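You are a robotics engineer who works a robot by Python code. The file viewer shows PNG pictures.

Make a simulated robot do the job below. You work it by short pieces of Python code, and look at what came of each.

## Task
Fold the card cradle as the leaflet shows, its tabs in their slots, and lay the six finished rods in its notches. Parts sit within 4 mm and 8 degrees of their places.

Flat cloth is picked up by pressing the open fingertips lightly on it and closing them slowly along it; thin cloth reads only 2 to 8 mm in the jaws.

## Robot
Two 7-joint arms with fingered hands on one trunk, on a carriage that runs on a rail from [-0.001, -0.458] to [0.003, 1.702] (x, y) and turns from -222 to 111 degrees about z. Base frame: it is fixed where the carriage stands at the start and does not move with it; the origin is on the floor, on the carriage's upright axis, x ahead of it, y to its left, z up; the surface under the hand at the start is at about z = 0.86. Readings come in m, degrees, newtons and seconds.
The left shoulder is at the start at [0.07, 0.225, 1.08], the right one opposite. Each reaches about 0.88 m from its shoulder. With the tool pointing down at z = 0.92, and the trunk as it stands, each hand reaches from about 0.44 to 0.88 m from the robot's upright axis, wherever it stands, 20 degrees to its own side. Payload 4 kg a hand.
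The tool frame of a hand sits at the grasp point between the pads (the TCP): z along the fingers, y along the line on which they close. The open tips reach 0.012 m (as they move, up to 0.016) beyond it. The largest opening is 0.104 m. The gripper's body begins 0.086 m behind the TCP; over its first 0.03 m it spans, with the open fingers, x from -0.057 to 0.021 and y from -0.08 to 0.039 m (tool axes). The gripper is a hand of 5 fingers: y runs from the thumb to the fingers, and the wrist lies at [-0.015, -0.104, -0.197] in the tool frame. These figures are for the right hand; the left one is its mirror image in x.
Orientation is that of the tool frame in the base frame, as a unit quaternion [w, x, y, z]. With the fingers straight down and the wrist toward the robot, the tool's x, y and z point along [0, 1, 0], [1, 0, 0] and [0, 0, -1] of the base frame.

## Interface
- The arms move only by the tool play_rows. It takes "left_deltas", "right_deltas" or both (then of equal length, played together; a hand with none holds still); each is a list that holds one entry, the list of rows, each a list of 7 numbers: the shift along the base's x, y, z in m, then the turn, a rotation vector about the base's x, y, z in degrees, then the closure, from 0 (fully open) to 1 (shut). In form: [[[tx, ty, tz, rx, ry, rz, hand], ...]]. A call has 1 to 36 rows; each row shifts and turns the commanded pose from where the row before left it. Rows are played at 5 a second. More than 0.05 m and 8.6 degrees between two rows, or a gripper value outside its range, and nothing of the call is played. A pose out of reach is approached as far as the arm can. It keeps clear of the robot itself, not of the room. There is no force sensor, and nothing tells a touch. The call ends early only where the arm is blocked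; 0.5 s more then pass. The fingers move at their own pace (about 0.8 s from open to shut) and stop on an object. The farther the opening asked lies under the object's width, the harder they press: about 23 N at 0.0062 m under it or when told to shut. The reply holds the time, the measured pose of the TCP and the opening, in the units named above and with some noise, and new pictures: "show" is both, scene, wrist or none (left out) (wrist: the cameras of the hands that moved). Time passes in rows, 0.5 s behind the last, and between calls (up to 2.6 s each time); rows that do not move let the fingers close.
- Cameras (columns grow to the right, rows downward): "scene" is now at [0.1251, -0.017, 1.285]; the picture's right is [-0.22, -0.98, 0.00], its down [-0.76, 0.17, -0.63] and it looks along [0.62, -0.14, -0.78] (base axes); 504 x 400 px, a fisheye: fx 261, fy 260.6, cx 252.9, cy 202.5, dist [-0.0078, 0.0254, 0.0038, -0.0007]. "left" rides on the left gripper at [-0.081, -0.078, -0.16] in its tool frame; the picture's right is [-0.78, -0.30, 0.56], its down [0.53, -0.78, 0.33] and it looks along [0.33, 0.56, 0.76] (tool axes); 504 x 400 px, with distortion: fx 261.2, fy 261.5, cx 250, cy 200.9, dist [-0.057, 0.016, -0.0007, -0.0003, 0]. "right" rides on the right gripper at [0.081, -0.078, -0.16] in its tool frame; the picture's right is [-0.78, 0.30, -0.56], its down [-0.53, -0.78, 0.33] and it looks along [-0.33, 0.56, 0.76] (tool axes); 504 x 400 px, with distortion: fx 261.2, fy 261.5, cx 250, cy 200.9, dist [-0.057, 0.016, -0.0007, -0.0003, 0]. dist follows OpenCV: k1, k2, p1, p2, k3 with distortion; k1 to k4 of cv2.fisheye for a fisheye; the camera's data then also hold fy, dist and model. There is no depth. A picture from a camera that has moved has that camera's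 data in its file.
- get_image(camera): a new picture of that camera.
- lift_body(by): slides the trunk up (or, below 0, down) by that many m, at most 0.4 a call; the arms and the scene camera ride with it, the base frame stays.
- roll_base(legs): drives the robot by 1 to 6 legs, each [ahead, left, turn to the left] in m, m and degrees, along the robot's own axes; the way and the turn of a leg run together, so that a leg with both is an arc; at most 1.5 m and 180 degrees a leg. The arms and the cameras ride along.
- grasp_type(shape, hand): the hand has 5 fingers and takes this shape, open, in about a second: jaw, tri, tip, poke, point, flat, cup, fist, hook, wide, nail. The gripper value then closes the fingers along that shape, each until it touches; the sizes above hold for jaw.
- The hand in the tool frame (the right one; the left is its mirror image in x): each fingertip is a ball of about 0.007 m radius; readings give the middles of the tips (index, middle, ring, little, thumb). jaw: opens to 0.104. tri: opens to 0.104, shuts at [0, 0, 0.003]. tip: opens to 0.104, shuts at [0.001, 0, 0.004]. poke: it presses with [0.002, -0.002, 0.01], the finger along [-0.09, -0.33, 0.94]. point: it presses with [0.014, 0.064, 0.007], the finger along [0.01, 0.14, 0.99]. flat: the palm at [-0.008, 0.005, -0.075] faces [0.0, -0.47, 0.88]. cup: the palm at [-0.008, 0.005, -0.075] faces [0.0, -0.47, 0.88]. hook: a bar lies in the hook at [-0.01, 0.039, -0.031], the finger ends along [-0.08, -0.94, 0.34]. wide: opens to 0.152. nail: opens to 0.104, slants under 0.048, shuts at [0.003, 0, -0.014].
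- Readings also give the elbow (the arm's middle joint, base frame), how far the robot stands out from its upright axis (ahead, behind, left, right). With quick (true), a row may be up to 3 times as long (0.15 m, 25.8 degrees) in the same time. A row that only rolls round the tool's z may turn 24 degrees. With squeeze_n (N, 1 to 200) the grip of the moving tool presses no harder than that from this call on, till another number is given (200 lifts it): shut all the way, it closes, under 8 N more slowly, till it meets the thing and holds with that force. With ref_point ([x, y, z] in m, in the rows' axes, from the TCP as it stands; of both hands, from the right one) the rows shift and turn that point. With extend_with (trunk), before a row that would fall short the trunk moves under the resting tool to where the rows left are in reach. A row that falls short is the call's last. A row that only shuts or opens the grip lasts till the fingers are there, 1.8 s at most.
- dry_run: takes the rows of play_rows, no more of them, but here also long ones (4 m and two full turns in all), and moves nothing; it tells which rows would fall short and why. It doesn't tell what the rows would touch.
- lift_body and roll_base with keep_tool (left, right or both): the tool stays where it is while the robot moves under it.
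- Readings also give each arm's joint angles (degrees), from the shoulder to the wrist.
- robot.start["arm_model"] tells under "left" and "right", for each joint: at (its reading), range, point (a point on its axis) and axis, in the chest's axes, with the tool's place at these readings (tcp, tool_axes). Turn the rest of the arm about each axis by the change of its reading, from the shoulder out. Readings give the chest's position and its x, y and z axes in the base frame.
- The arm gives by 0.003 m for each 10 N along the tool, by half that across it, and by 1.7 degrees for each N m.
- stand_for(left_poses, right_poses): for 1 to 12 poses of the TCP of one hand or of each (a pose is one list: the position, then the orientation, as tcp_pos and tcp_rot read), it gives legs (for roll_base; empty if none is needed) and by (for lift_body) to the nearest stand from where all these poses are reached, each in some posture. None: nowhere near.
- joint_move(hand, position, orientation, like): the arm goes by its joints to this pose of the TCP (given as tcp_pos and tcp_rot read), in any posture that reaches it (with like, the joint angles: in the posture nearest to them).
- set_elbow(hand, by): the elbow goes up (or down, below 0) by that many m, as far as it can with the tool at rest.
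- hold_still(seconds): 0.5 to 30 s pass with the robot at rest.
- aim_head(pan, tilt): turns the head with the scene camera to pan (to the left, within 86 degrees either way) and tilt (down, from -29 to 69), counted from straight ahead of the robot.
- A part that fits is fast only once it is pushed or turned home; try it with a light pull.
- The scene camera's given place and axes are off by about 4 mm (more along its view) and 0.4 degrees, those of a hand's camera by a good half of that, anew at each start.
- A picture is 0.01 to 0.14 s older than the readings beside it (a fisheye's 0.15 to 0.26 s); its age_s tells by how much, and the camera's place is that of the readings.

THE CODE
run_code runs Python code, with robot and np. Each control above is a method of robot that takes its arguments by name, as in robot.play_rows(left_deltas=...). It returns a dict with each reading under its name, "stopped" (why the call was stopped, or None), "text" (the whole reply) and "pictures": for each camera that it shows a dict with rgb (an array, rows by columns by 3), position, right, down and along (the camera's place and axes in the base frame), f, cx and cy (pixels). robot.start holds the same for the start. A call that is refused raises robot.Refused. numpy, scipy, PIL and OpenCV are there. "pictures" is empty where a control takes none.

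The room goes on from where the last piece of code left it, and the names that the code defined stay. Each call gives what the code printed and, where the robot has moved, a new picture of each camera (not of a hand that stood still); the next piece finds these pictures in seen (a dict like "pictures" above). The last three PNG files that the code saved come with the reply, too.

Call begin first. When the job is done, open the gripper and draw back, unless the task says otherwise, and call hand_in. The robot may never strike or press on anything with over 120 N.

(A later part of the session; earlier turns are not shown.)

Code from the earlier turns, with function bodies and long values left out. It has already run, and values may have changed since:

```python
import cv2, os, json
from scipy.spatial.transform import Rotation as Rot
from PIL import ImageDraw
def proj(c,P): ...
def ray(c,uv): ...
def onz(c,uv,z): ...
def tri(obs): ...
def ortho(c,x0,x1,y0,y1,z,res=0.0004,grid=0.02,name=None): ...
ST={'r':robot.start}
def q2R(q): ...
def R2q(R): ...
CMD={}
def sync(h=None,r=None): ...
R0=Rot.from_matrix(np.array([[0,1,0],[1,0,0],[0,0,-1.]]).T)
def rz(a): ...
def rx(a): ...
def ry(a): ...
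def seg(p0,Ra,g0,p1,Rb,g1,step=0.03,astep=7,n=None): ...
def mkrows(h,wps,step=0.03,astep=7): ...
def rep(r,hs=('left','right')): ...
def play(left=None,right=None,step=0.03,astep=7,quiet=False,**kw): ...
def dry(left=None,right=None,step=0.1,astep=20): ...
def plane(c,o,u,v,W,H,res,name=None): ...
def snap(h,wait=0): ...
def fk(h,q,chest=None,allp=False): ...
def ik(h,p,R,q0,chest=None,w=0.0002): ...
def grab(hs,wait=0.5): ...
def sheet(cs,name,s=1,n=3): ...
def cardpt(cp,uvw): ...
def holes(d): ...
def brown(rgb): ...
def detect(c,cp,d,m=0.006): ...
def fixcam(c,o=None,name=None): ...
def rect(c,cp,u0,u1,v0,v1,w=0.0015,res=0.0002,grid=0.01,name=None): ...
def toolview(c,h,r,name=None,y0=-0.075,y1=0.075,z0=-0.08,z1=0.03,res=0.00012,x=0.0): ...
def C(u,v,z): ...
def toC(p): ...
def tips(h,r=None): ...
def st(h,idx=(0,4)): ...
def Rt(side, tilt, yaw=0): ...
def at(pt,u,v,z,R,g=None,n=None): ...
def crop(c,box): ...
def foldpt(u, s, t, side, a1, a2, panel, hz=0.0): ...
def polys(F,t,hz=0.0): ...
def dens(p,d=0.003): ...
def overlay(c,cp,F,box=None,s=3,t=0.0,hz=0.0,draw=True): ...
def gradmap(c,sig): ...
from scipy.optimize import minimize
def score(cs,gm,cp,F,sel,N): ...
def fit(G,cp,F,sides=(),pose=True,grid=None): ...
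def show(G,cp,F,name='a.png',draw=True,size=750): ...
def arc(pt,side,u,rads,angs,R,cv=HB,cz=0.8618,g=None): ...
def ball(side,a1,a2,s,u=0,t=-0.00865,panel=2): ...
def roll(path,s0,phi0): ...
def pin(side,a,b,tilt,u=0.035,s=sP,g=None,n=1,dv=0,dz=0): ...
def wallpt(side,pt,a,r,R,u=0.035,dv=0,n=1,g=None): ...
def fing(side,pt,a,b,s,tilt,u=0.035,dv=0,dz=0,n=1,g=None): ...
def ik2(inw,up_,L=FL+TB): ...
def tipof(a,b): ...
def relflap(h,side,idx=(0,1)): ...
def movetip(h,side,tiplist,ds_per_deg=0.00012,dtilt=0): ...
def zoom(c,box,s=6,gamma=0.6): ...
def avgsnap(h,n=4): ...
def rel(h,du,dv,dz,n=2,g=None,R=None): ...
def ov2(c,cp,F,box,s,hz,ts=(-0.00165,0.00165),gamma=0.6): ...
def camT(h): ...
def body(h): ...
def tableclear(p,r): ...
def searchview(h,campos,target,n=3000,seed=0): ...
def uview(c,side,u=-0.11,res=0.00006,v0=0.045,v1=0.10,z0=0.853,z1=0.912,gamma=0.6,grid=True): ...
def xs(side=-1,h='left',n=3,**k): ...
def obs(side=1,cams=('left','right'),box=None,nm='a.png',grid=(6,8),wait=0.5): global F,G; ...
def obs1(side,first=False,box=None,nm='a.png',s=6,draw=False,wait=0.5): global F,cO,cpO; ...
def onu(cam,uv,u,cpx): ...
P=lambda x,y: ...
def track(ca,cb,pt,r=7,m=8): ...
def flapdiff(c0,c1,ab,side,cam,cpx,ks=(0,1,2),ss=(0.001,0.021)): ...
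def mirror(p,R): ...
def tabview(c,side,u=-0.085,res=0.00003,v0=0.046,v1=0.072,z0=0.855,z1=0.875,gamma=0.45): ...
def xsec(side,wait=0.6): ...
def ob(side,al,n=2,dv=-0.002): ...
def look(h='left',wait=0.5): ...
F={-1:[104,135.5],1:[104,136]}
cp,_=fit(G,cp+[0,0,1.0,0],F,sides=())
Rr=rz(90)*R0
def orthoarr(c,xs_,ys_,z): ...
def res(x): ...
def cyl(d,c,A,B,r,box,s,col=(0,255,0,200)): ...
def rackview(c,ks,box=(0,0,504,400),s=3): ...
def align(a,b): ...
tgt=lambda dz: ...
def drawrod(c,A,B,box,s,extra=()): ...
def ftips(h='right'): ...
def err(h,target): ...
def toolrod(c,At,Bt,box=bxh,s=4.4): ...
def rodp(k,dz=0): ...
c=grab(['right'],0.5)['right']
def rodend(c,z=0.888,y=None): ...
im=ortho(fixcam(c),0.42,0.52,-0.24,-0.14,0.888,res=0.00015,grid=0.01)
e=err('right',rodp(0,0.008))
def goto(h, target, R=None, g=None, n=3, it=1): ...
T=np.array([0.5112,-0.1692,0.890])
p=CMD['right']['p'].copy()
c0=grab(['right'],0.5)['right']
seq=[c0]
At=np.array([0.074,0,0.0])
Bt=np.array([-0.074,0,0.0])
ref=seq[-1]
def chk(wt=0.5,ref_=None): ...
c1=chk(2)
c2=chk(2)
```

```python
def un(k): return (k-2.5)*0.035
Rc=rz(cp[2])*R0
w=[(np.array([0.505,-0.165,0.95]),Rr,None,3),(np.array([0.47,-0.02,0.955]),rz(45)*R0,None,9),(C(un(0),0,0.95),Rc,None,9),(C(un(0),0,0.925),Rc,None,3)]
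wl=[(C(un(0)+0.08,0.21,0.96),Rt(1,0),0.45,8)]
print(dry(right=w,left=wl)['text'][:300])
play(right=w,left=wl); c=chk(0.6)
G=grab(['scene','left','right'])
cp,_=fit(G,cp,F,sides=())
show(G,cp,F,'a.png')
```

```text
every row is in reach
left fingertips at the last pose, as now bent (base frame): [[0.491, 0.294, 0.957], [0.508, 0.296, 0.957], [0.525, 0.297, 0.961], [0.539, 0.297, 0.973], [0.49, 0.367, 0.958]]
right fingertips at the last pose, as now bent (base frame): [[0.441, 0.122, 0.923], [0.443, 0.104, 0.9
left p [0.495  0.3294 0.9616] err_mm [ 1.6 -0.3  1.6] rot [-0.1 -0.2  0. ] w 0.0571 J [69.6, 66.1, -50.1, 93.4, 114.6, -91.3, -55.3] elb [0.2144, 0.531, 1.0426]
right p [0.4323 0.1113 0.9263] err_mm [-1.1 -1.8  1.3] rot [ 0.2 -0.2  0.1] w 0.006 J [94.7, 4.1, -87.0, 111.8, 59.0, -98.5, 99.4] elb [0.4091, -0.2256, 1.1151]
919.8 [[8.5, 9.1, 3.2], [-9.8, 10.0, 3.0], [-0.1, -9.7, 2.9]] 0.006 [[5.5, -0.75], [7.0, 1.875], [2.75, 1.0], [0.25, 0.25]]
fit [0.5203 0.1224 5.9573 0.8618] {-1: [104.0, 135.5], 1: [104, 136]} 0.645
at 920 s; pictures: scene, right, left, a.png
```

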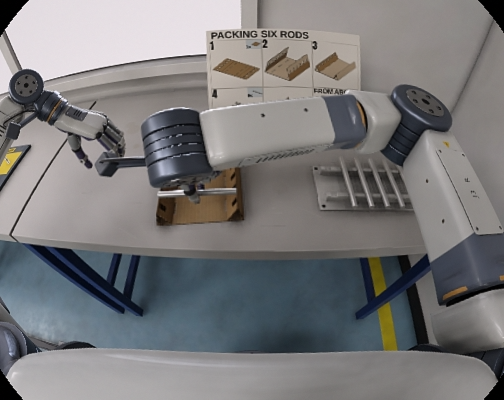

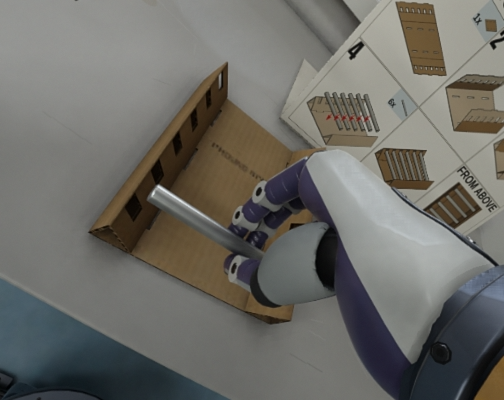

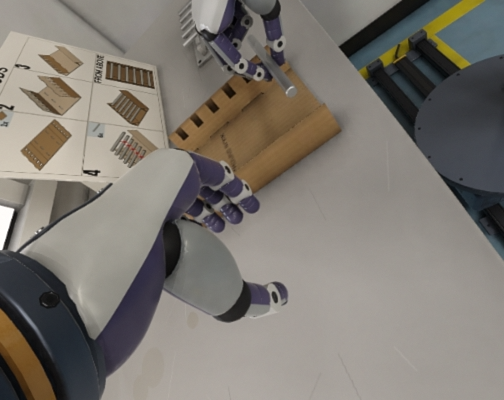

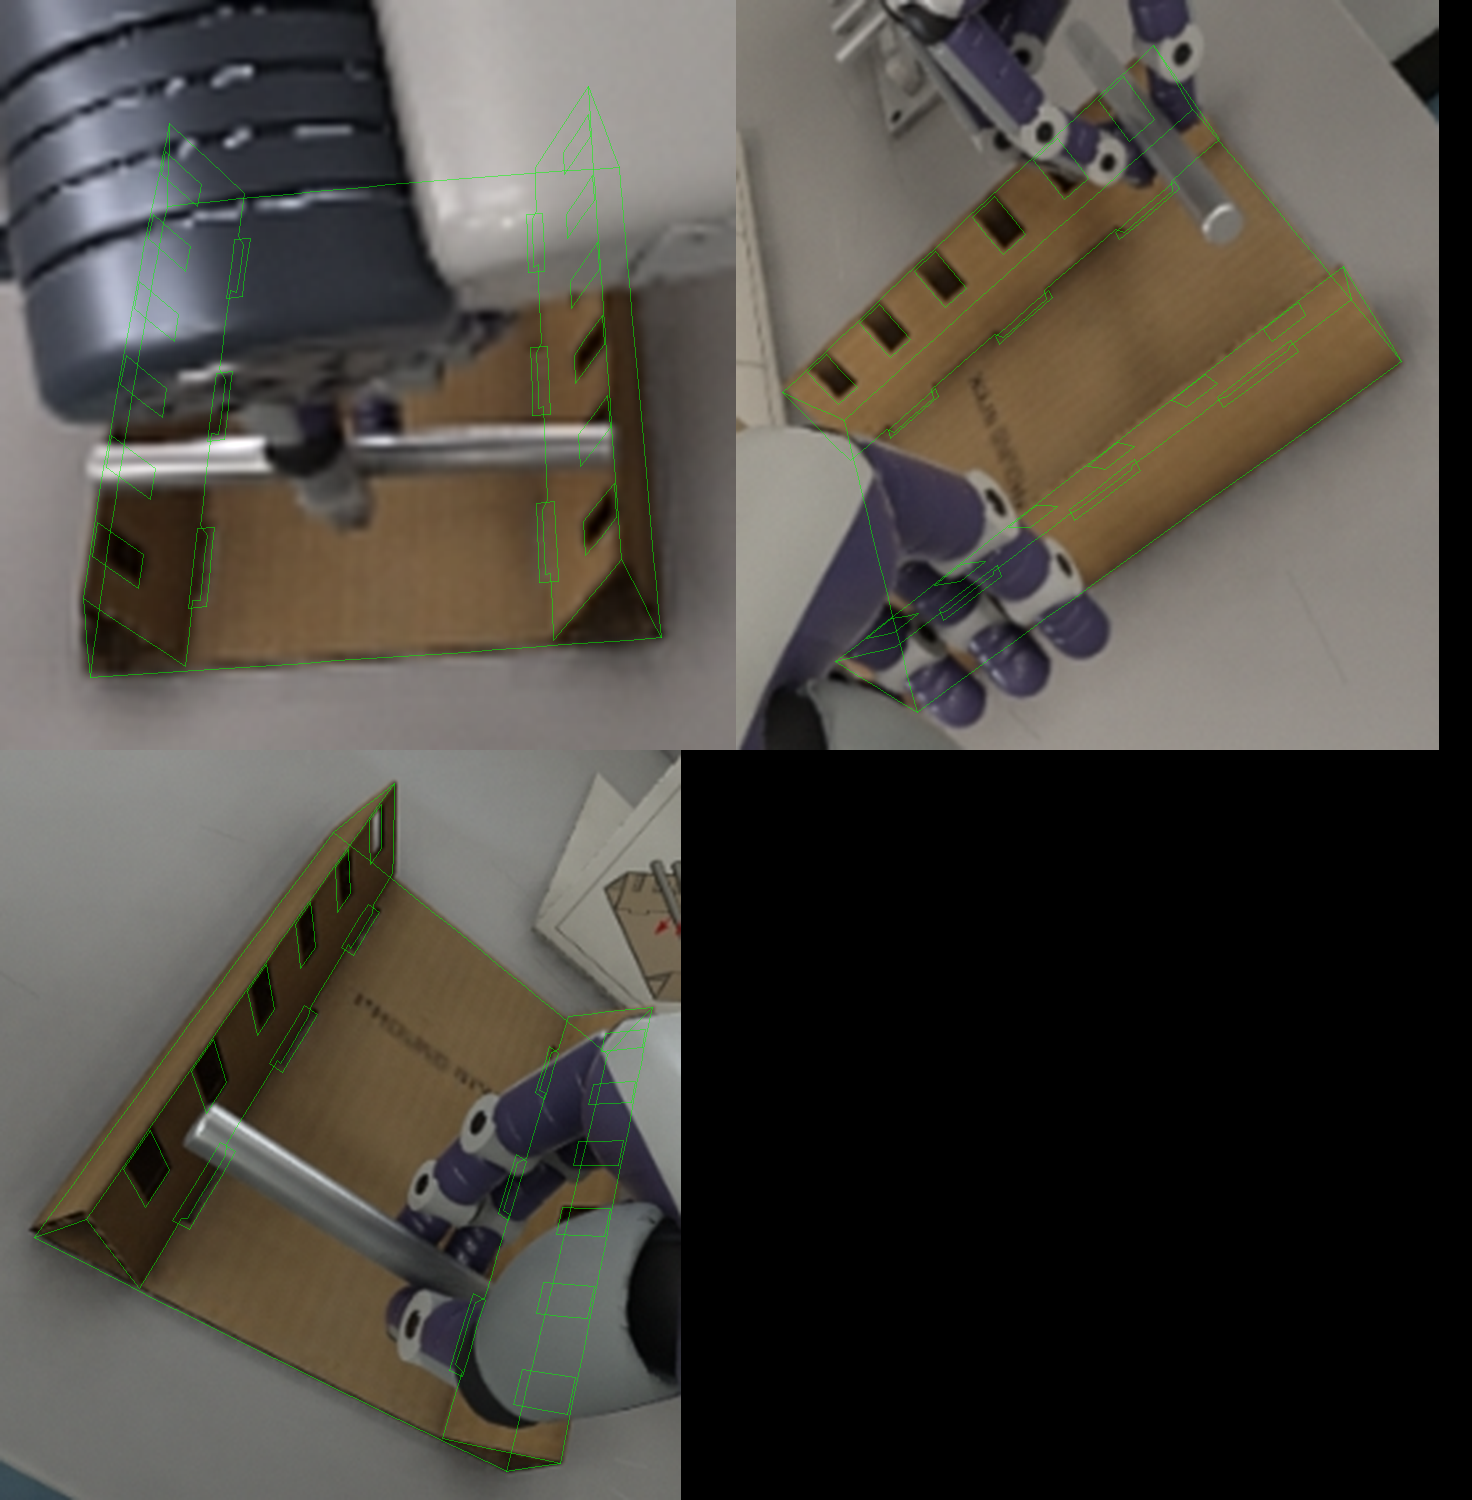

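```python
import io,contextlib
def qfit(*a,**k):
    with contextlib.redirect_stdout(io.StringIO()): return fit(*a,**k)
def cardcam(c,cp0):
    cpx,_=qfit({c['name']:c},cp0,F,sides=()); f=dict(fixcam(c)); Ri=rz(-cpx[2])
    f['position']=Ri.apply(f['position']-np.array([cpx[0],cpx[1],0]))
    for k in('right','down','along'): f[k]=Ri.apply(f[k])
    f['cp']=cpx; return f
def chroma(c,s):
    a=cv2.GaussianBlur(c['rgb'].astype(np.float32),(0,0),s); return (a[...,0]-a[...,2])/(a.sum(-1)/3+25)
def rodAB(x,L=0.1485):
    d=np.array([-np.sin(np.radians(x[3])),np.cos(np.radians(x[3])),np.sin(np.radians(x[4]))]); d/=np.linalg.norm(d); m=np.array(x[:3])*0.001
    return m+d*L/2,m-d*L/2
def rodsil(c,A,B,r=0.006):
    ax=(B-A)/np.linalg.norm(B-A); n=np.cross(ax,A-c['position']); n/=np.linalg.norm(n); m=np.cross(ax,n); t=np.linspace(0.01,0.99,50)[:,None]; P=[];Q=[]
    for sg in(-1,1): p=A+(B-A)*t+sg*r*n; P.append(p); Q.append(p+sg*0.001*n)
    th=np.linspace(0.15,np.pi-0.15,14)[:,None]
    for E,o in((A,-ax),(B,ax)):
        v=(E-c['position']); v/=np.linalg.norm(v); op=o-(o@v)*v; sg=np.sign(m@op)
        rad=np.cos(th)*n+np.sin(th)*m*sg; p=E+r*rad; pp=proj(c,p); tg=np.gradient(pp,axis=0); nn=np.c_[tg[:,1],-tg[:,0]]; nn/=np.linalg.norm(nn,axis=1,keepdims=True)
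        nn*=np.sign(nn@(proj(c,E+0.002*o)-proj(c,E)))[:,None]; P.append(p); Q.append(nn)
    uv=np.vstack([proj(c,p) for p in P]); N=[]
    for p,q in zip(P,Q):
        d=q if q.shape[1]==2 else proj(c,q)-proj(c,p); N.append(d/np.linalg.norm(d,axis=1,keepdims=True))
    return uv,np.vstack(N)
def rodfit(CC,x0,wts={'right':1,'left':0.7,'scene':0.4}):
    from scipy.ndimage import map_coordinates as mc
    x=np.array(x0,float)
    for s in(2.2,1.4,0.8):
        gm={k:np.gradient(chroma(c,s)) for k,c in CC.items()}
        def f(x):
            A,B=rodAB(x); t=0
            for k,c in CC.items():
                uv,N=rodsil(c,A,B); g=mc(gm[k][1],uv[:,::-1].T,order=1)*N[:,0]+mc(gm[k][0],uv[:,::-1].T,order=1)*N[:,1]
                t+=wts[k]*np.clip(g*s,0,None).sum()
            return -t
        o=minimize(f,x,method='Nelder-Mead',options=dict(initial_simplex=np.vstack([x,x+np.eye(5)*s*0.8]),xatol=0.03,fatol=1e-4,maxfev=500)); x=o.x
    return x
def rodshow(CC,x,k,name='a.png',size=900):
    A,B=rodAB(x); ims=[]
    for nm,c in CC.items():
        P=proj(c,np.array([A,B,[un(k),0.09,0.86],[un(k),-0.085,0.885]]) if nm!='right' else np.array([A,(A+B)/2,[un(k),0.09,0.86]])); lo=P.min(0);hi=P.max(0); ce=(lo+hi)/2; hw=(hi-lo).max()/2+14
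        box=tuple(int(v) for v in(ce[0]-hw,ce[1]-hw,ce[0]+hw,ce[1]+hw)); s=size/(box[2]-box[0])
        z=zoom(c,box,s,0.75); d=ImageDraw.Draw(z,'RGBA'); cyl(d,c,A,B,0.006,box,s)
        for sd in(-1,1):
            u=un(k); p=foldpt([u-.0065,u-.0065,u+.0065,u+.0065,u-.0065],[.001,.021,.021,.001,.001],-0.0012,sd,*F[sd],2)+[0,0,cp[3]]
            d.line([tuple(v) for v in (proj(c,p)+0.5-np.array(box[:2]))*s],fill=(255,255,0,220))
        ims.append(z)
    sheet(ims,name,n=2)
def measure(k,x0,wait=0.5,name='a.png'):
    global G,CC
    G=grab(['right','left','scene'],wait); CC={n:cardcam(c,cp) for n,c in G.items()}
    x=rodfit(CC,x0); A,B=rodAB(x)
    print('cp',{n:(c['cp'][:3]*[1000,1000,1]).round(1).tolist() for n,c in CC.items()})
    print('rod du,v,z,yaw,pitch',(x-[un(k)*1000,0,0,0,0]).round(1),'Lend',((A-[un(k),0,0])*1000).round(1),'Rend',((B-[un(k),0,0])*1000).round(1),'tcp',(toC(ST['r']['right_tcp_pos'])*1000).round(1),ftips(),ST['r']['right_gripper_width'])
    rodshow(CC,x,k,name); return x
x=measure(0,np.r_[toC(ST['r']['right_tcp_pos'])*1000+[0,-1,0],0,0])
```

```text
cp {'right': [521.0, 122.7, 5.8], 'left': [518.5, 120.7, 5.3], 'scene': [519.4, 122.8, 6.7]}
rod du,v,z,yaw,pitch [  0.5  -3.9 929.1   1.2   3.8] Lend [ -1.1  70.2 934.1] Rend [  2.  -77.9 924.2] tcp [-88.8  -1.9 926.7] [[8.5, 9.1, 3.2], [-9.8, 10.0, 3.0], [-0.1, -9.7, 2.9]] 0.006
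at 921 s; pictures: scene, a.png
```

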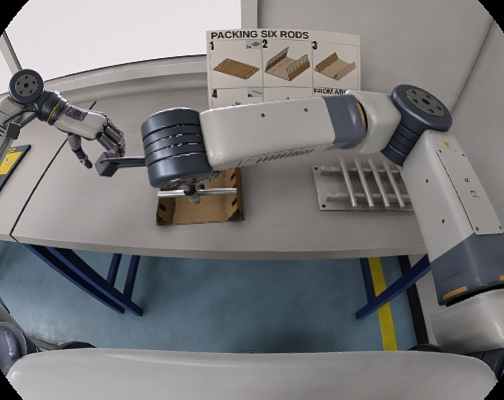

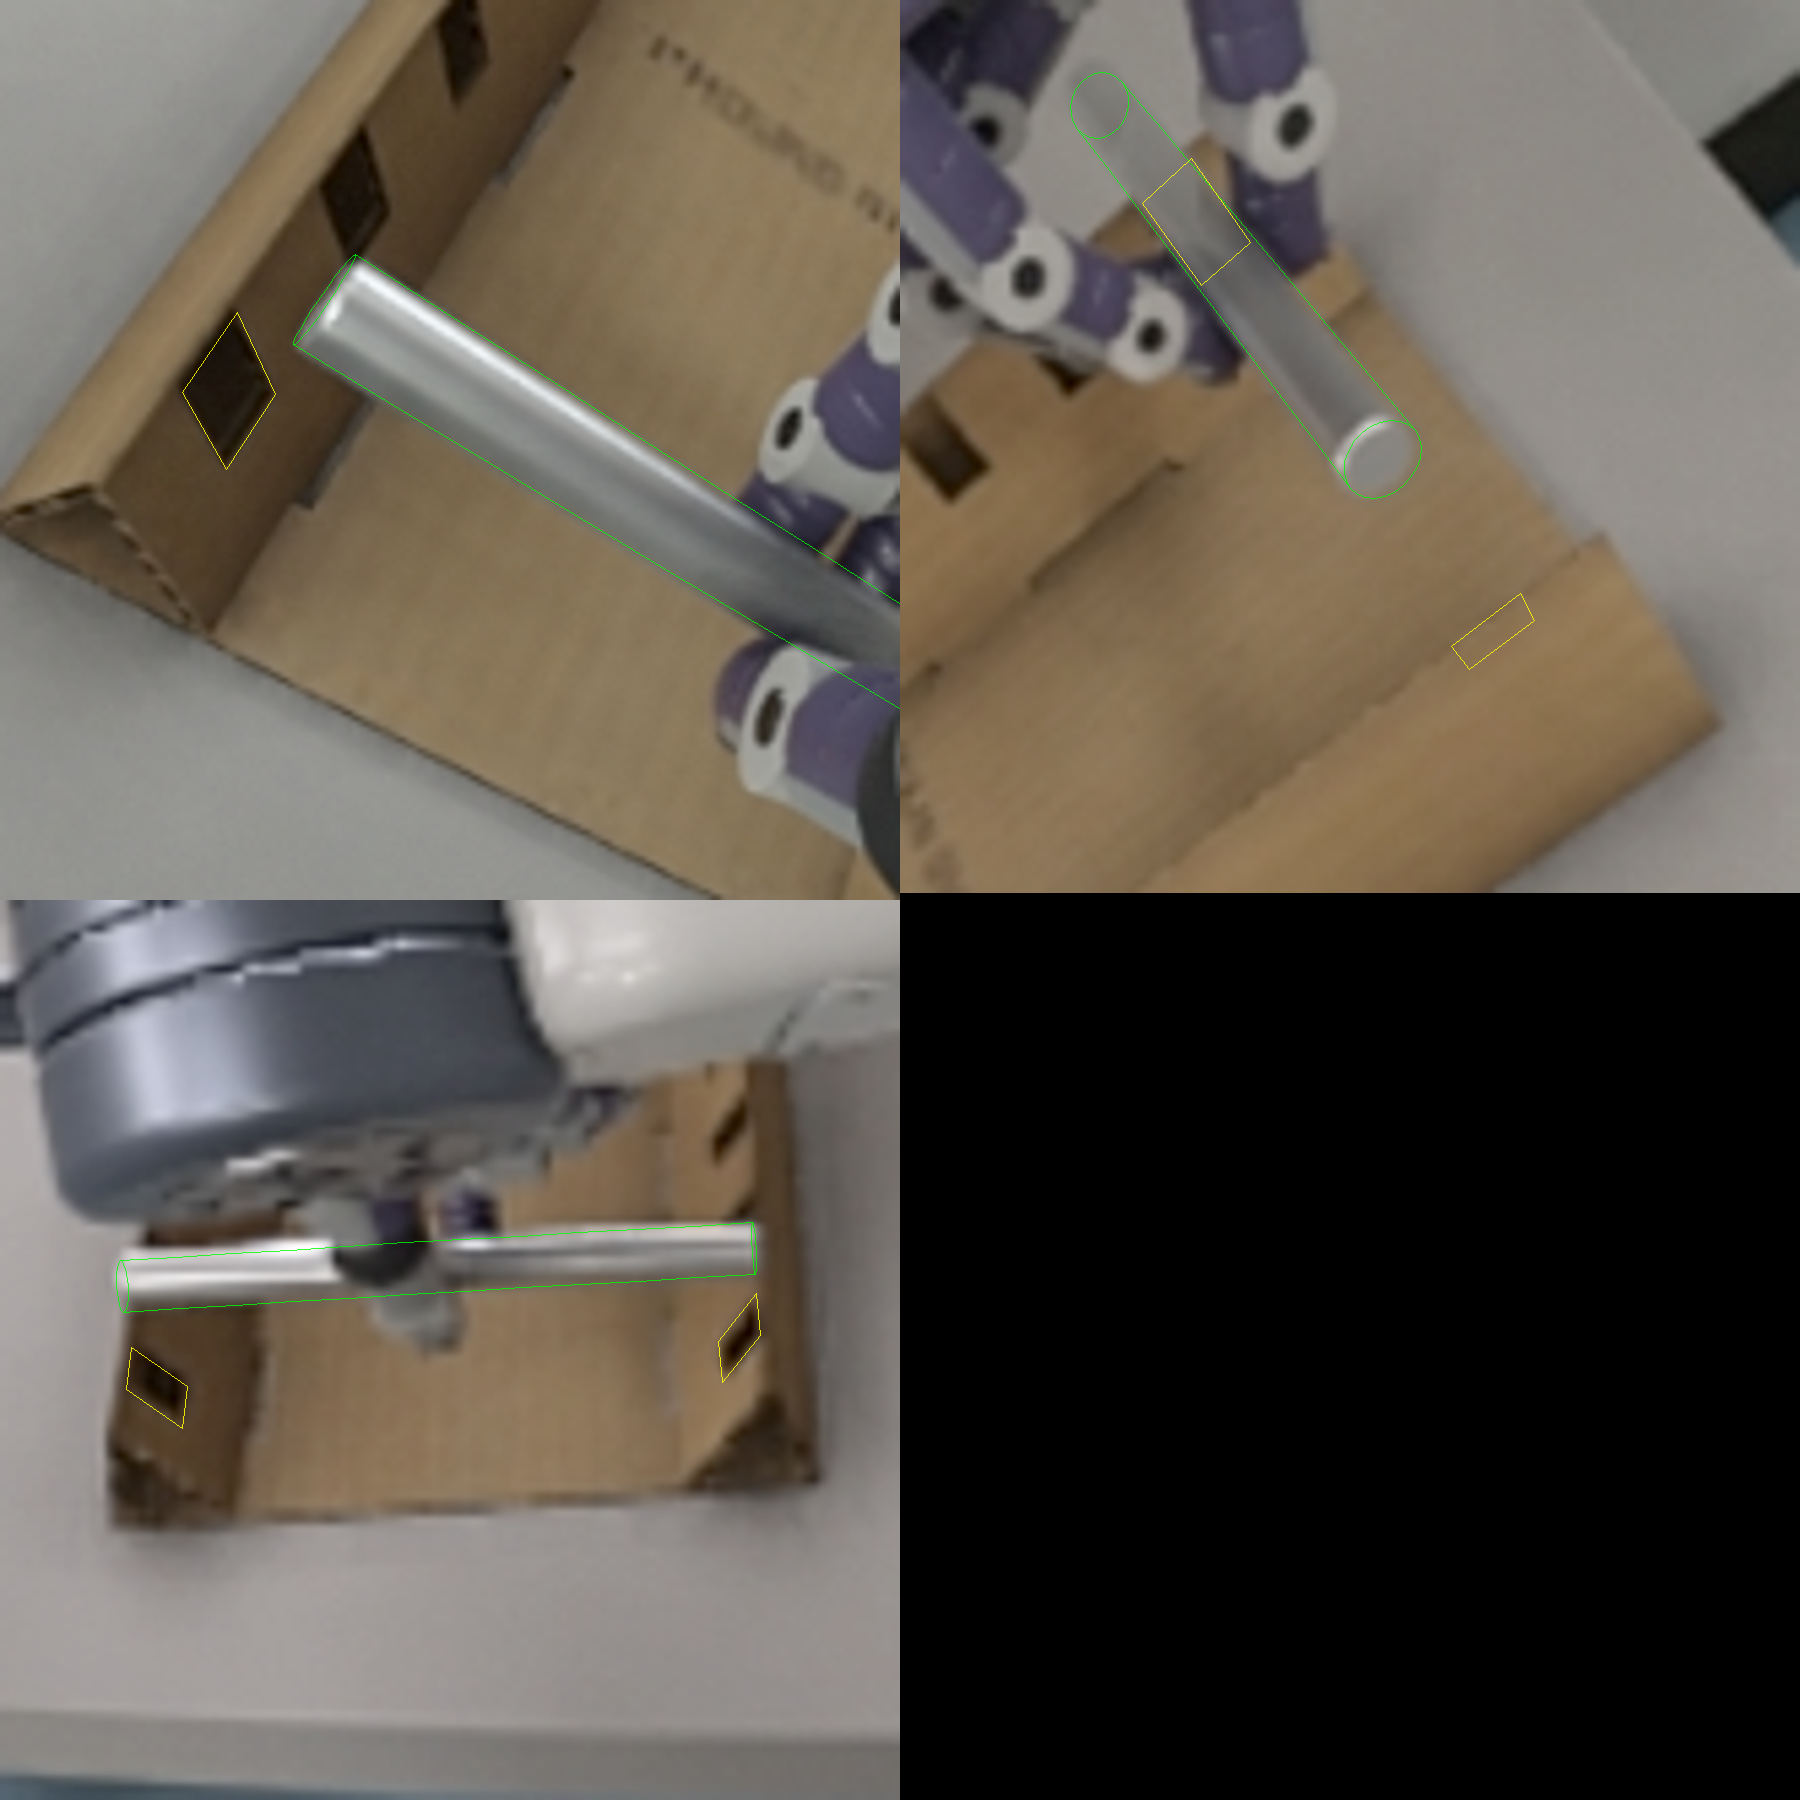

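```python
def correct(k,x,z,n=4,gain=(1,1,1,1),rot=True):
    Rz=rz(cp[2]); dR=Rz*rz(-x[3]*gain[2])*rx(-x[4]*gain[3])*Rz.inv() if rot else Rot.identity()
    d=Rz.apply([(un(k)-x[0]*.001)*gain[0],-x[1]*.001*gain[1],z-x[2]*.001])
    play(right=[(CMD['right']['p']+d,dR*CMD['right']['R'],None,n)],quiet=True)
    return np.array([un(k)*1000,0,z*1000,0,0])
x0=correct(0,x,0.909,gain=(1,1,0.8,0.8))
x=measure(0,x0)
```

```text
cp {'right': [519.9, 122.0, 5.8], 'left': [519.8, 121.2, 6.2], 'scene': [519.4, 120.4, 3.7]}
rod du,v,z,yaw,pitch [ -2.4   0.5 912.3  -0.1  -1.6] Lend [ -2.3  74.7 910.2] Rend [ -2.6 -73.7 914.4] tcp [-89.5   1.9 906.9] [[8.5, 9.1, 3.2], [-8.2, 9.7, 3.5], [-0.1, -9.7, 2.9]] 0.0059
at 923 s; pictures: scene, right, a.png
```

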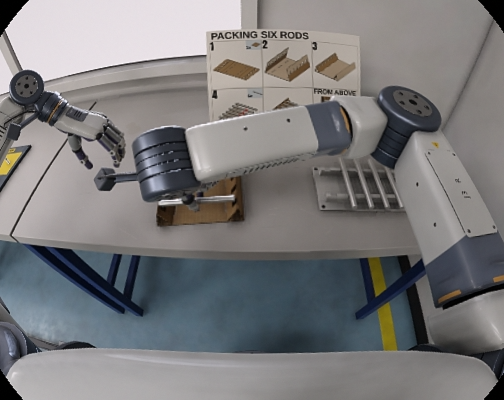

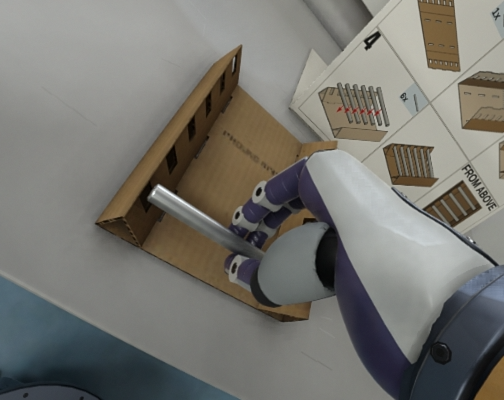

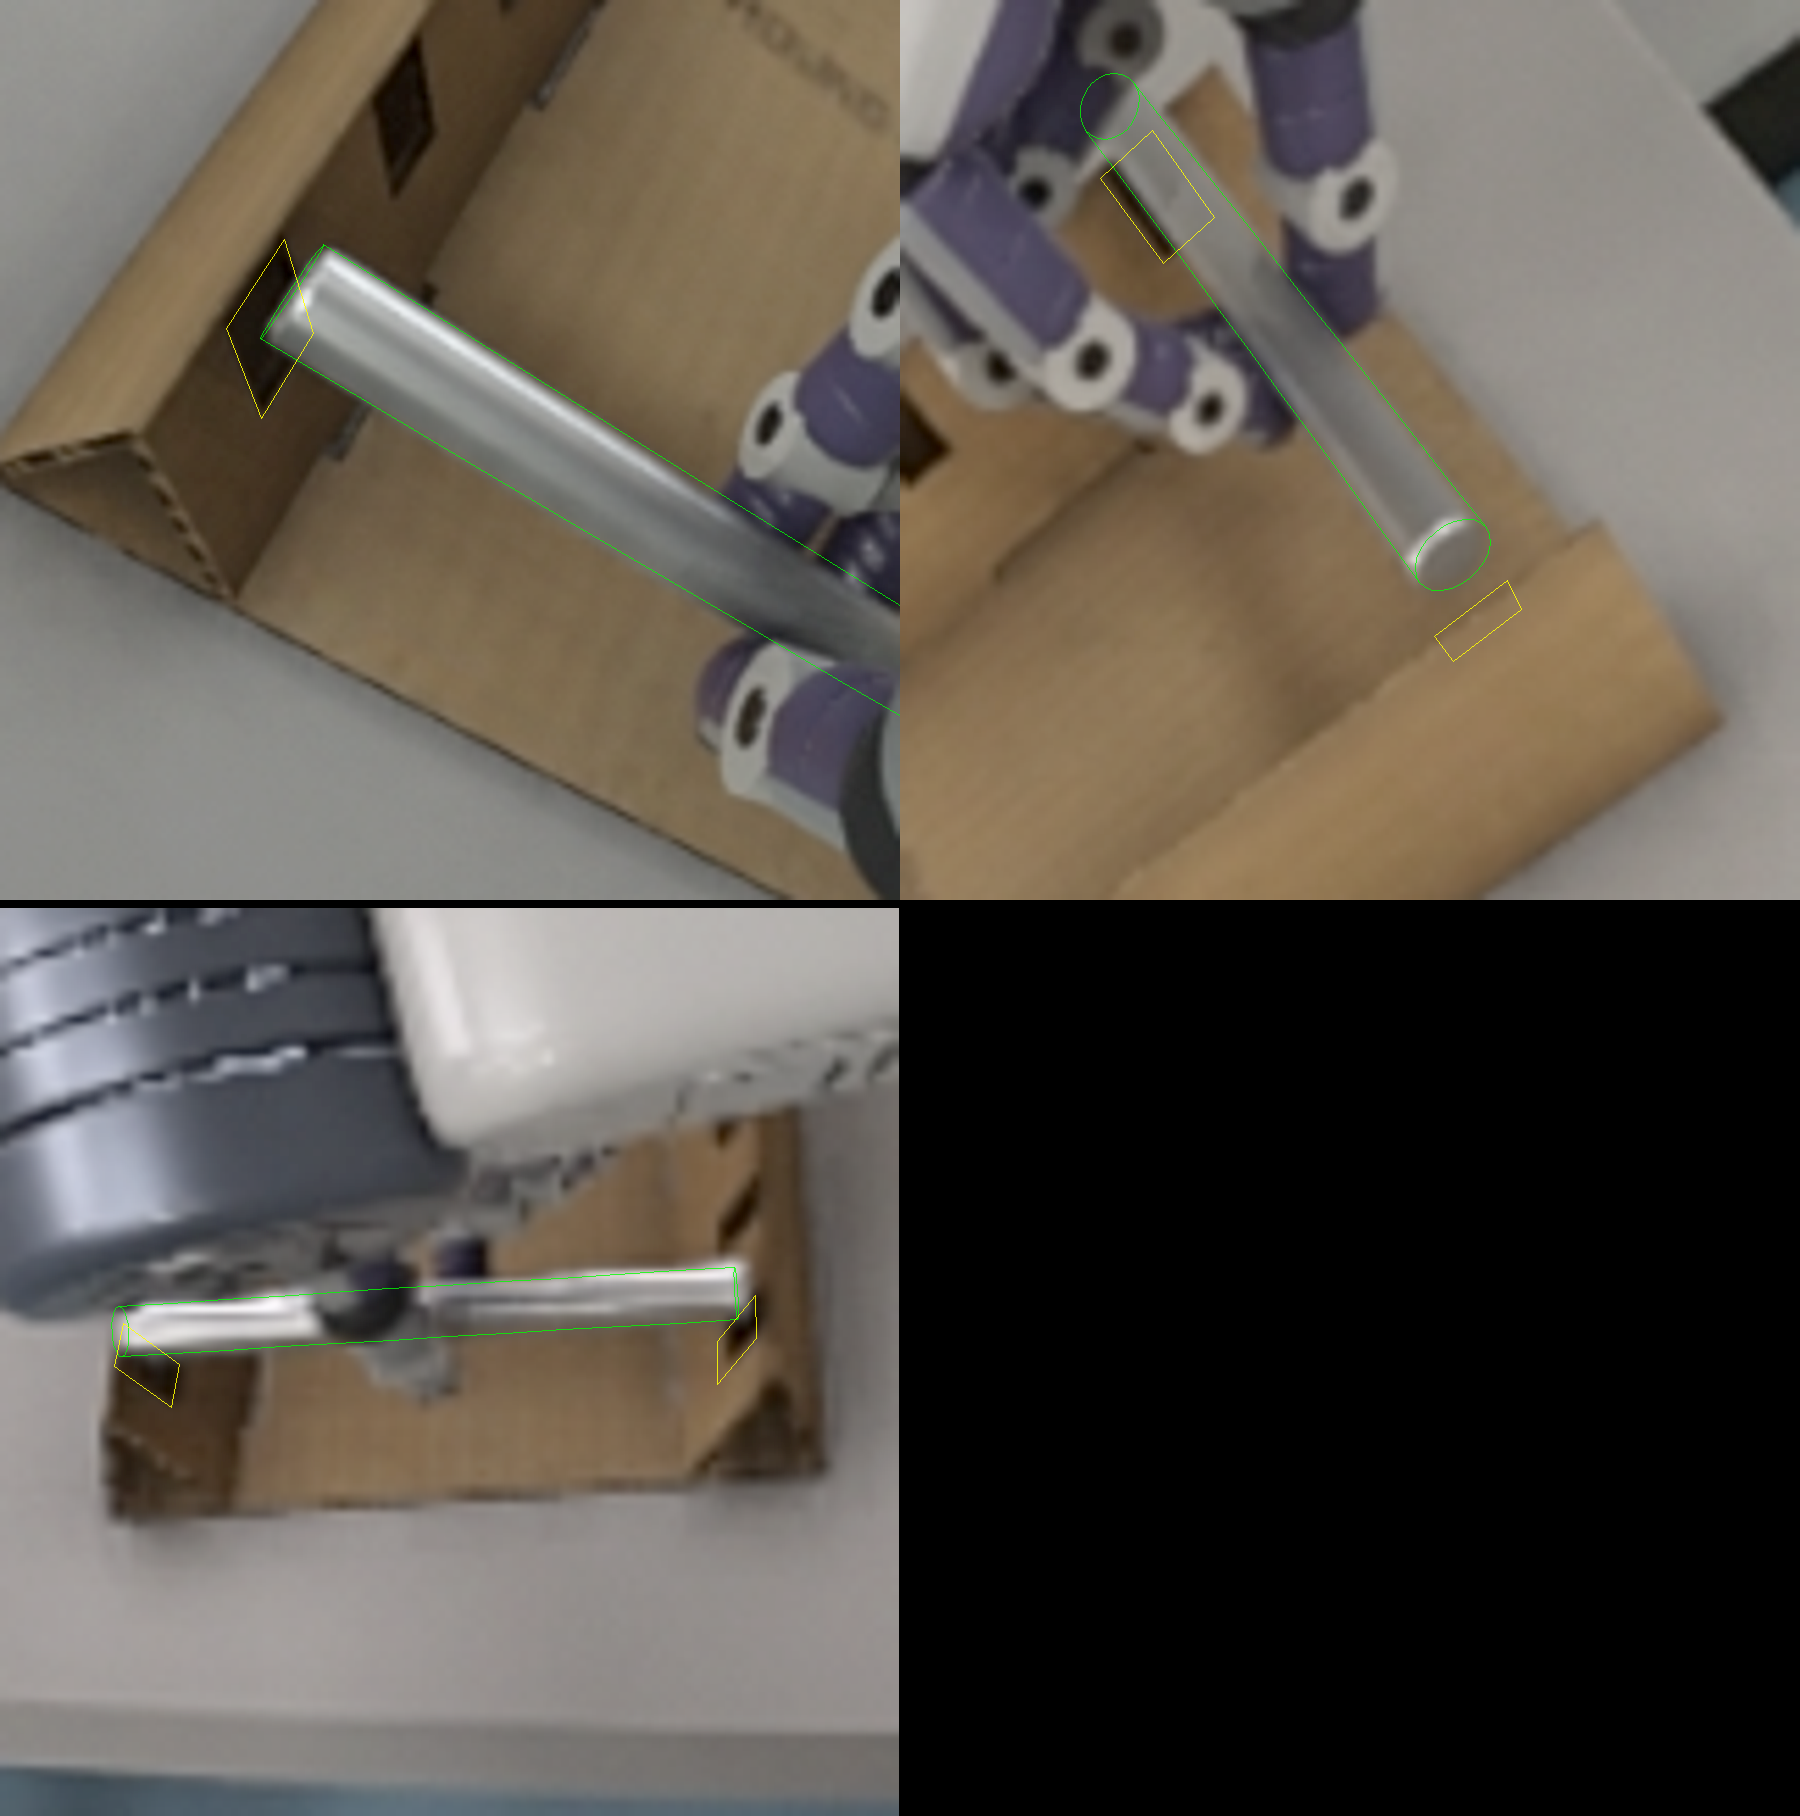

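```python
def cardcam2(c,cpx):
    f=dict(fixcam(c)); Ri=rz(-cpx[2]); f['position']=Ri.apply(f['position']-np.array([cpx[0],cpx[1],0]))
    for k in('right','down','along'): f[k]=Ri.apply(f[k])
    f['cp']=cpx; return f
def measure(k,x0,wait=0.5,name='a.png',new=True):
    global G,CC
    if new: G=grab(['right','left','scene'],wait)
    CC={n:cardcam(G[n],cp) for n in('right','left')}
    x=rodfit(CC,x0); A,B=rodAB(x); CC['scene']=cardcam2(G['scene'],(CC['right']['cp']+CC['left']['cp'])/2)
    print('cp',{n:(c['cp'][:3]*[1000,1000,1]).round(1).tolist() for n,c in CC.items() if n!='scene'})
    print('rod du,v,z,yaw,pitch',(x-[un(k)*1000,0,0,0,0]).round(1),'Lend',((A-[un(k),0,0])*1000).round(1),'Rend',((B-[un(k),0,0])*1000).round(1),'tcp',(toC(ST['r']['right_tcp_pos'])*1000).round(1),ftips(),ST['r']['right_gripper_width'])
    rodshow(CC,x,k,name,size=700); return x
x=measure(0,x,new=False)
x0=correct(0,x,0.903,gain=(1,1,0.5,0.5))
x=measure(0,x0)
```

```text
cp {'right': [519.9, 122.0, 5.8], 'left': [519.8, 121.2, 6.2]}
rod du,v,z,yaw,pitch [ -2.4   0.4 909.3  -0.2   1.6] Lend [ -2.   74.7 911.3] Rend [ -2.7 -73.8 907.2] tcp [-89.5   1.9 906.9] [[8.5, 9.1, 3.2], [-8.2, 9.7, 3.5], [-0.1, -9.7, 2.9]] 0.0059
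cp {'right': [521.7, 122.7, 5.9], 'left': [518.9, 119.8, 5.6]}
rod du,v,z,yaw,pitch [  1.8   0.7 902.5   0.1   2.3] Lend [  1.7  74.9 905.4] Rend [  2.  -73.5 899.5] tcp [-87.4   1.7 901.6] [[8.9, 7.9, 2.5], [-8.2, 9.7, 3.5], [-0.1, -9.7, 2.9]] 0.0059
at 924 s; pictures: scene, right, a.png
```

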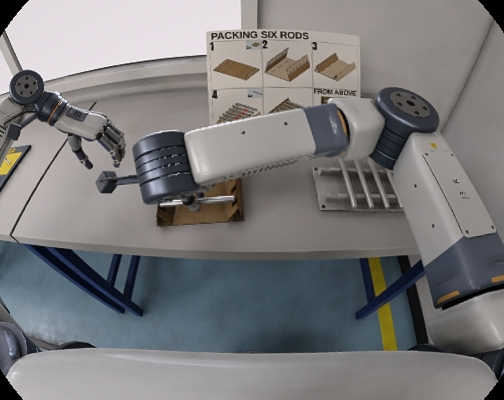

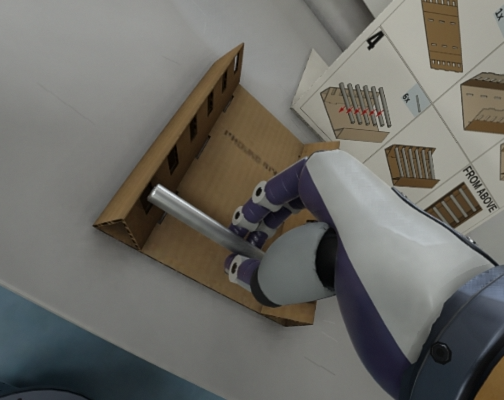

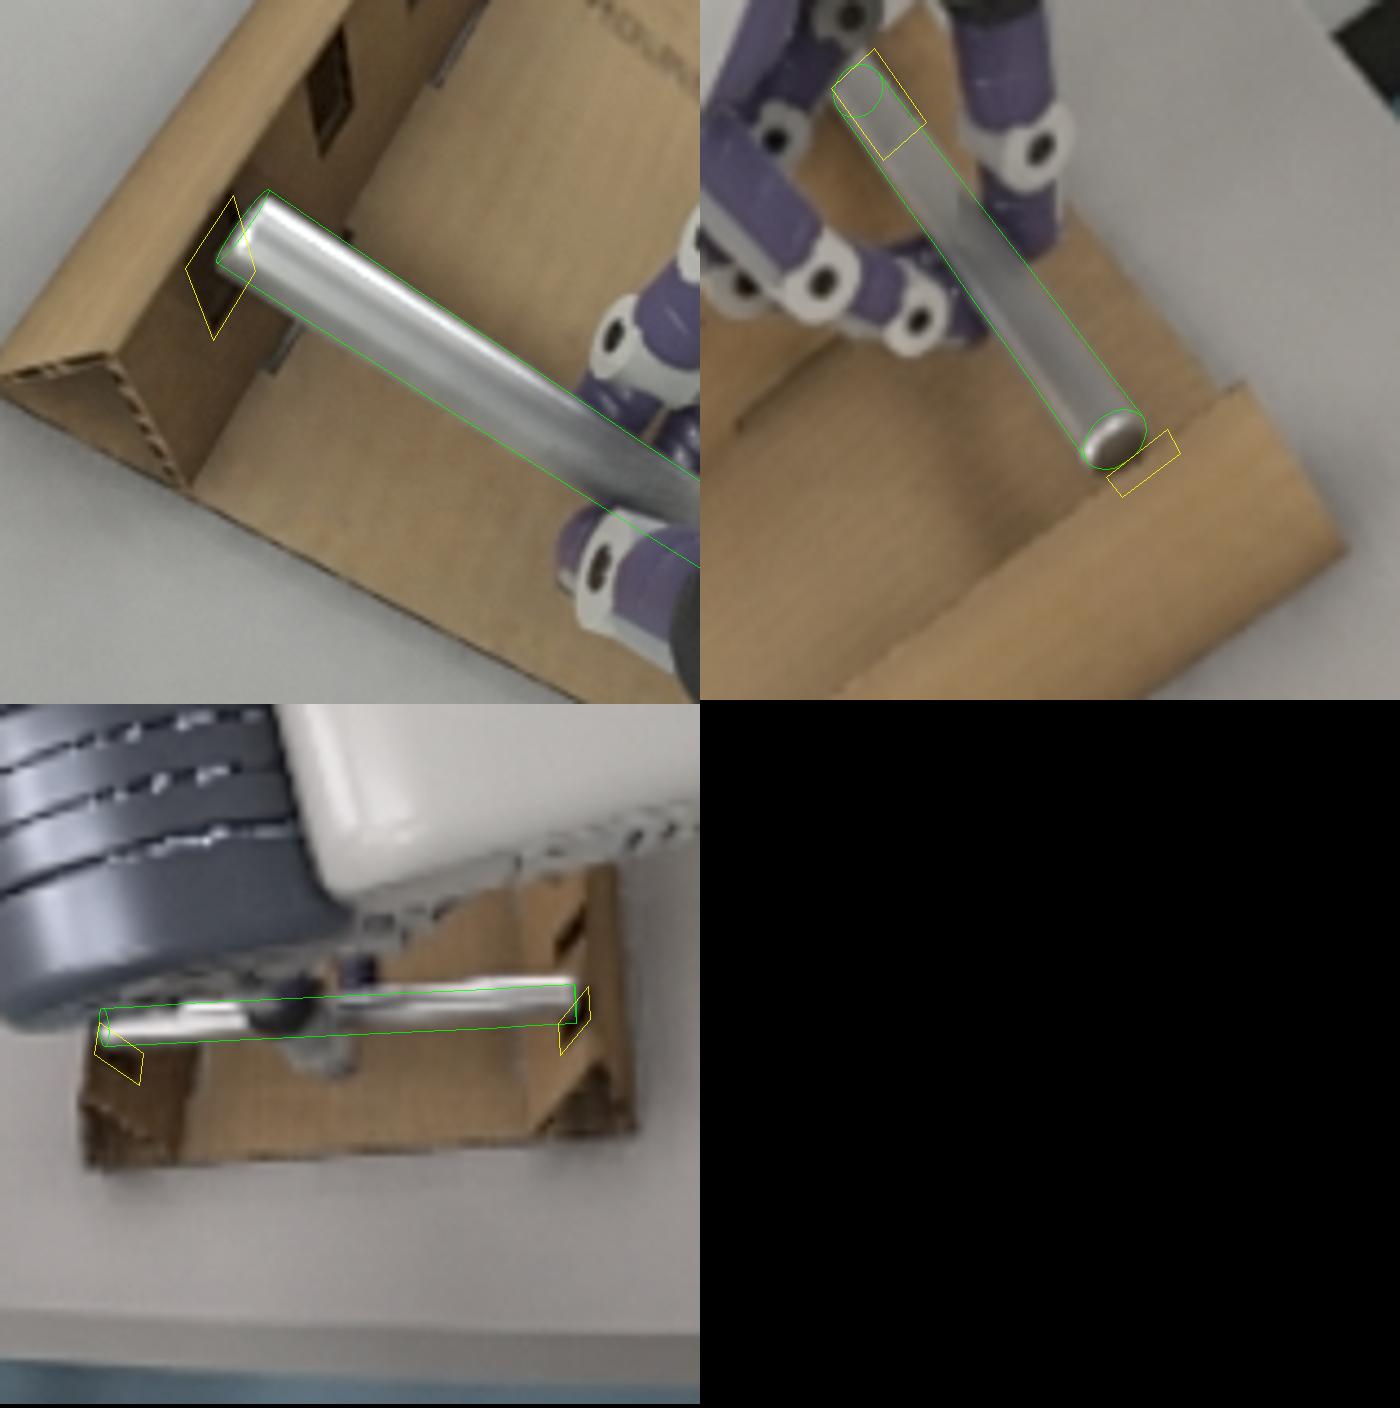

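```python
play(right=[rel('right',-0.001,0,-0.0065,n=4)],quiet=True)
x=measure(0,[un(0)*1000+0.5,0.5,897,0,0])
```

```text
cp {'right': [522.2, 122.4, 5.5], 'left': [518.8, 121.0, 6.0]}
rod du,v,z,yaw,pitch [  1.4  -0.8 893.6  -0.1   1.2] Lend [  1.6  73.4 895.2] Rend [  1.3 -75.  892. ] tcp [-88.1   0.6 893.7] [[8.9, 7.9, 2.5], [-8.2, 9.7, 3.5], [-0.1, -9.7, 2.9]] 0.0059
at 926 s; pictures: scene, right, a.png
```

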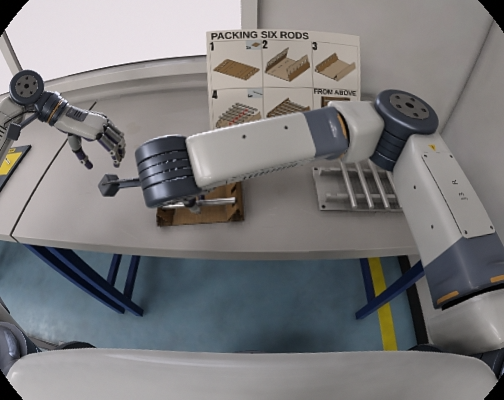

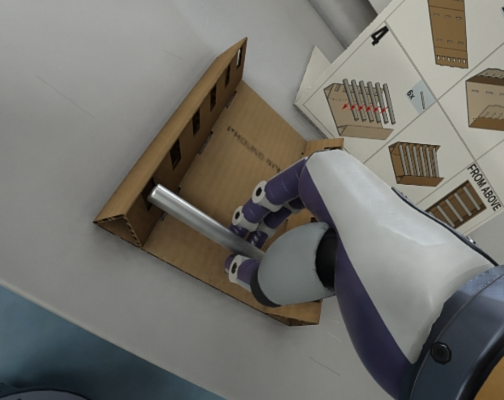

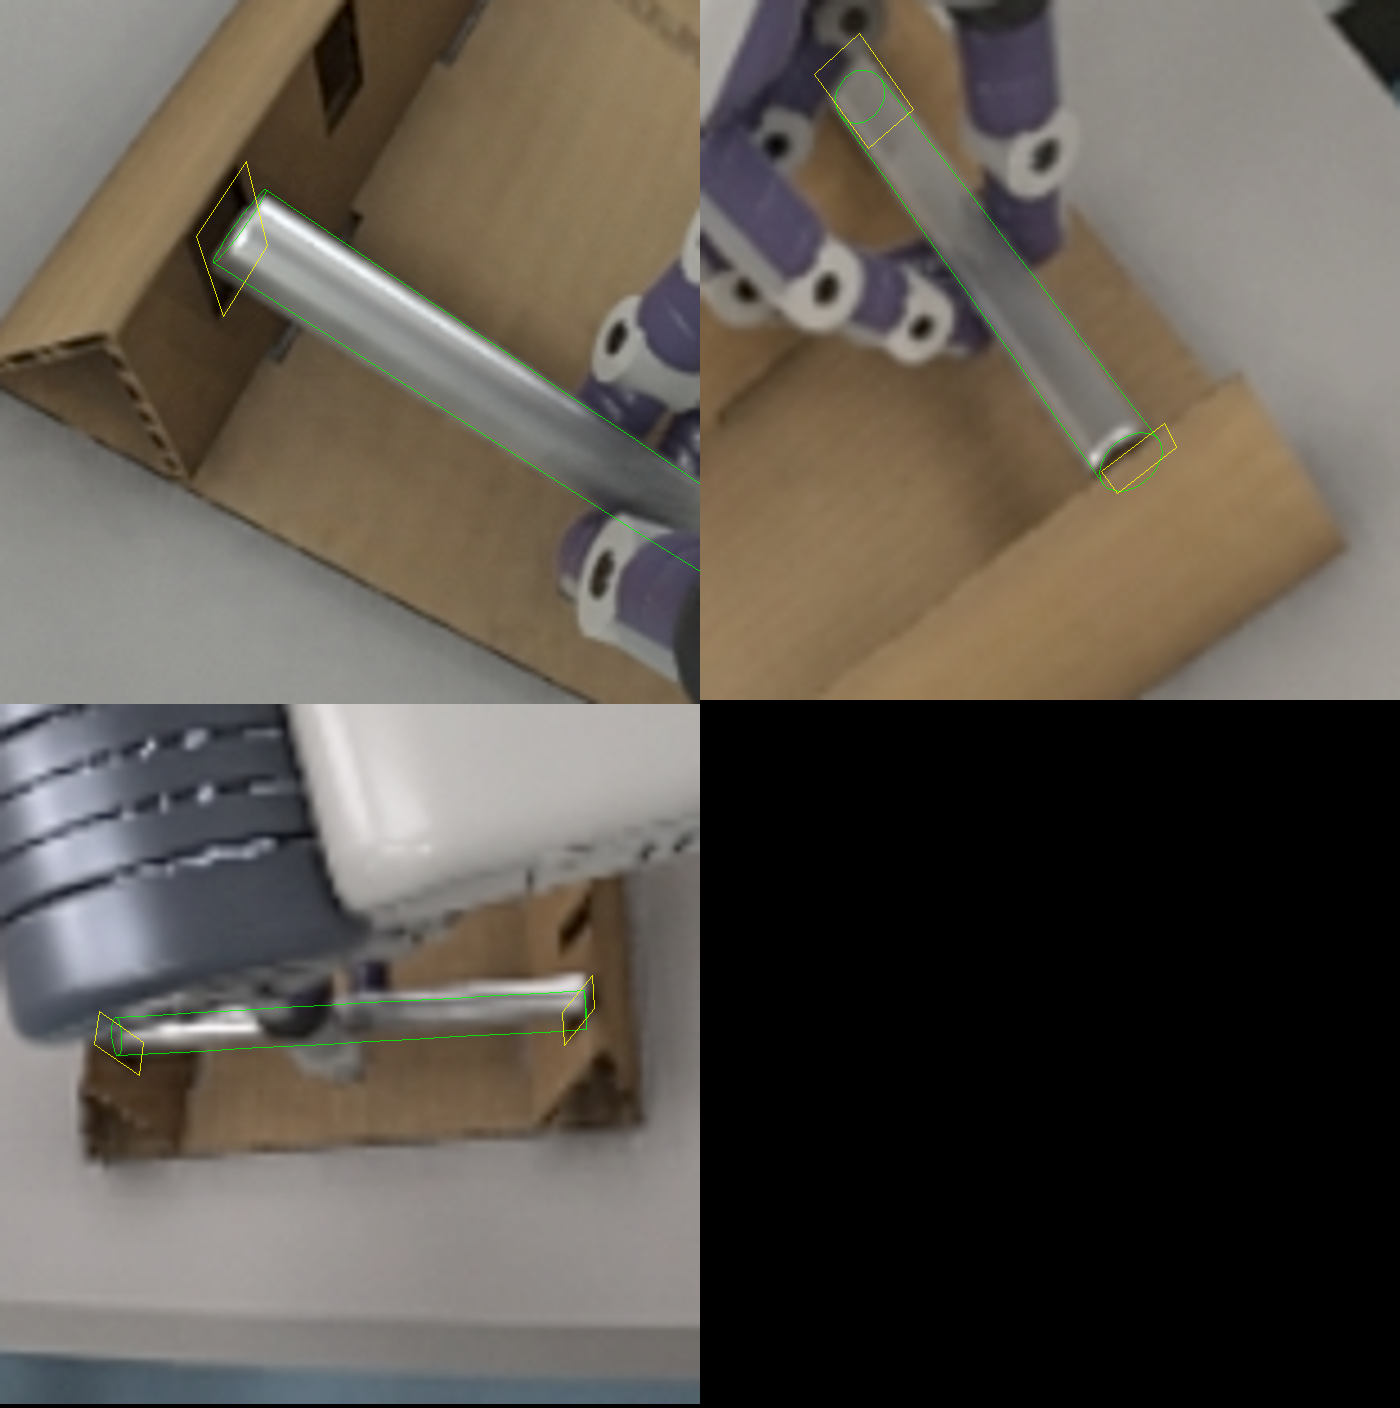

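```python
ref=G['right']
play(right=[rel('right',-0.0007,0,-0.005,n=4)],quiet=True)
x=measure(0,[un(0)*1000+0.3,0,892,0,0])
print([track(ref,G['right'],pt,r=5,m=5).tolist() for pt in((158,189),(200,208),(255,249),(236,226))])
```

```text
cp {'right': [520.4, 121.4, 5.9], 'left': [519.9, 121.1, 6.1]}
rod du,v,z,yaw,pitch [  0.5   0.3 893.1  -0.9  -0.4] Lend [  1.6  74.5 892.5] Rend [ -0.6 -74.  893.6] tcp [-86.    2.2 888.7] [[8.9, 7.9, 2.5], [-8.2, 9.7, 3.5], [-0.1, -9.7, 2.9]] 0.0059
[[0.5, 0.25], [0.125, 0.0], [0.0, 0.0], [0.0, 0.0]]
at 928 s; pictures: scene, right, a.png
```

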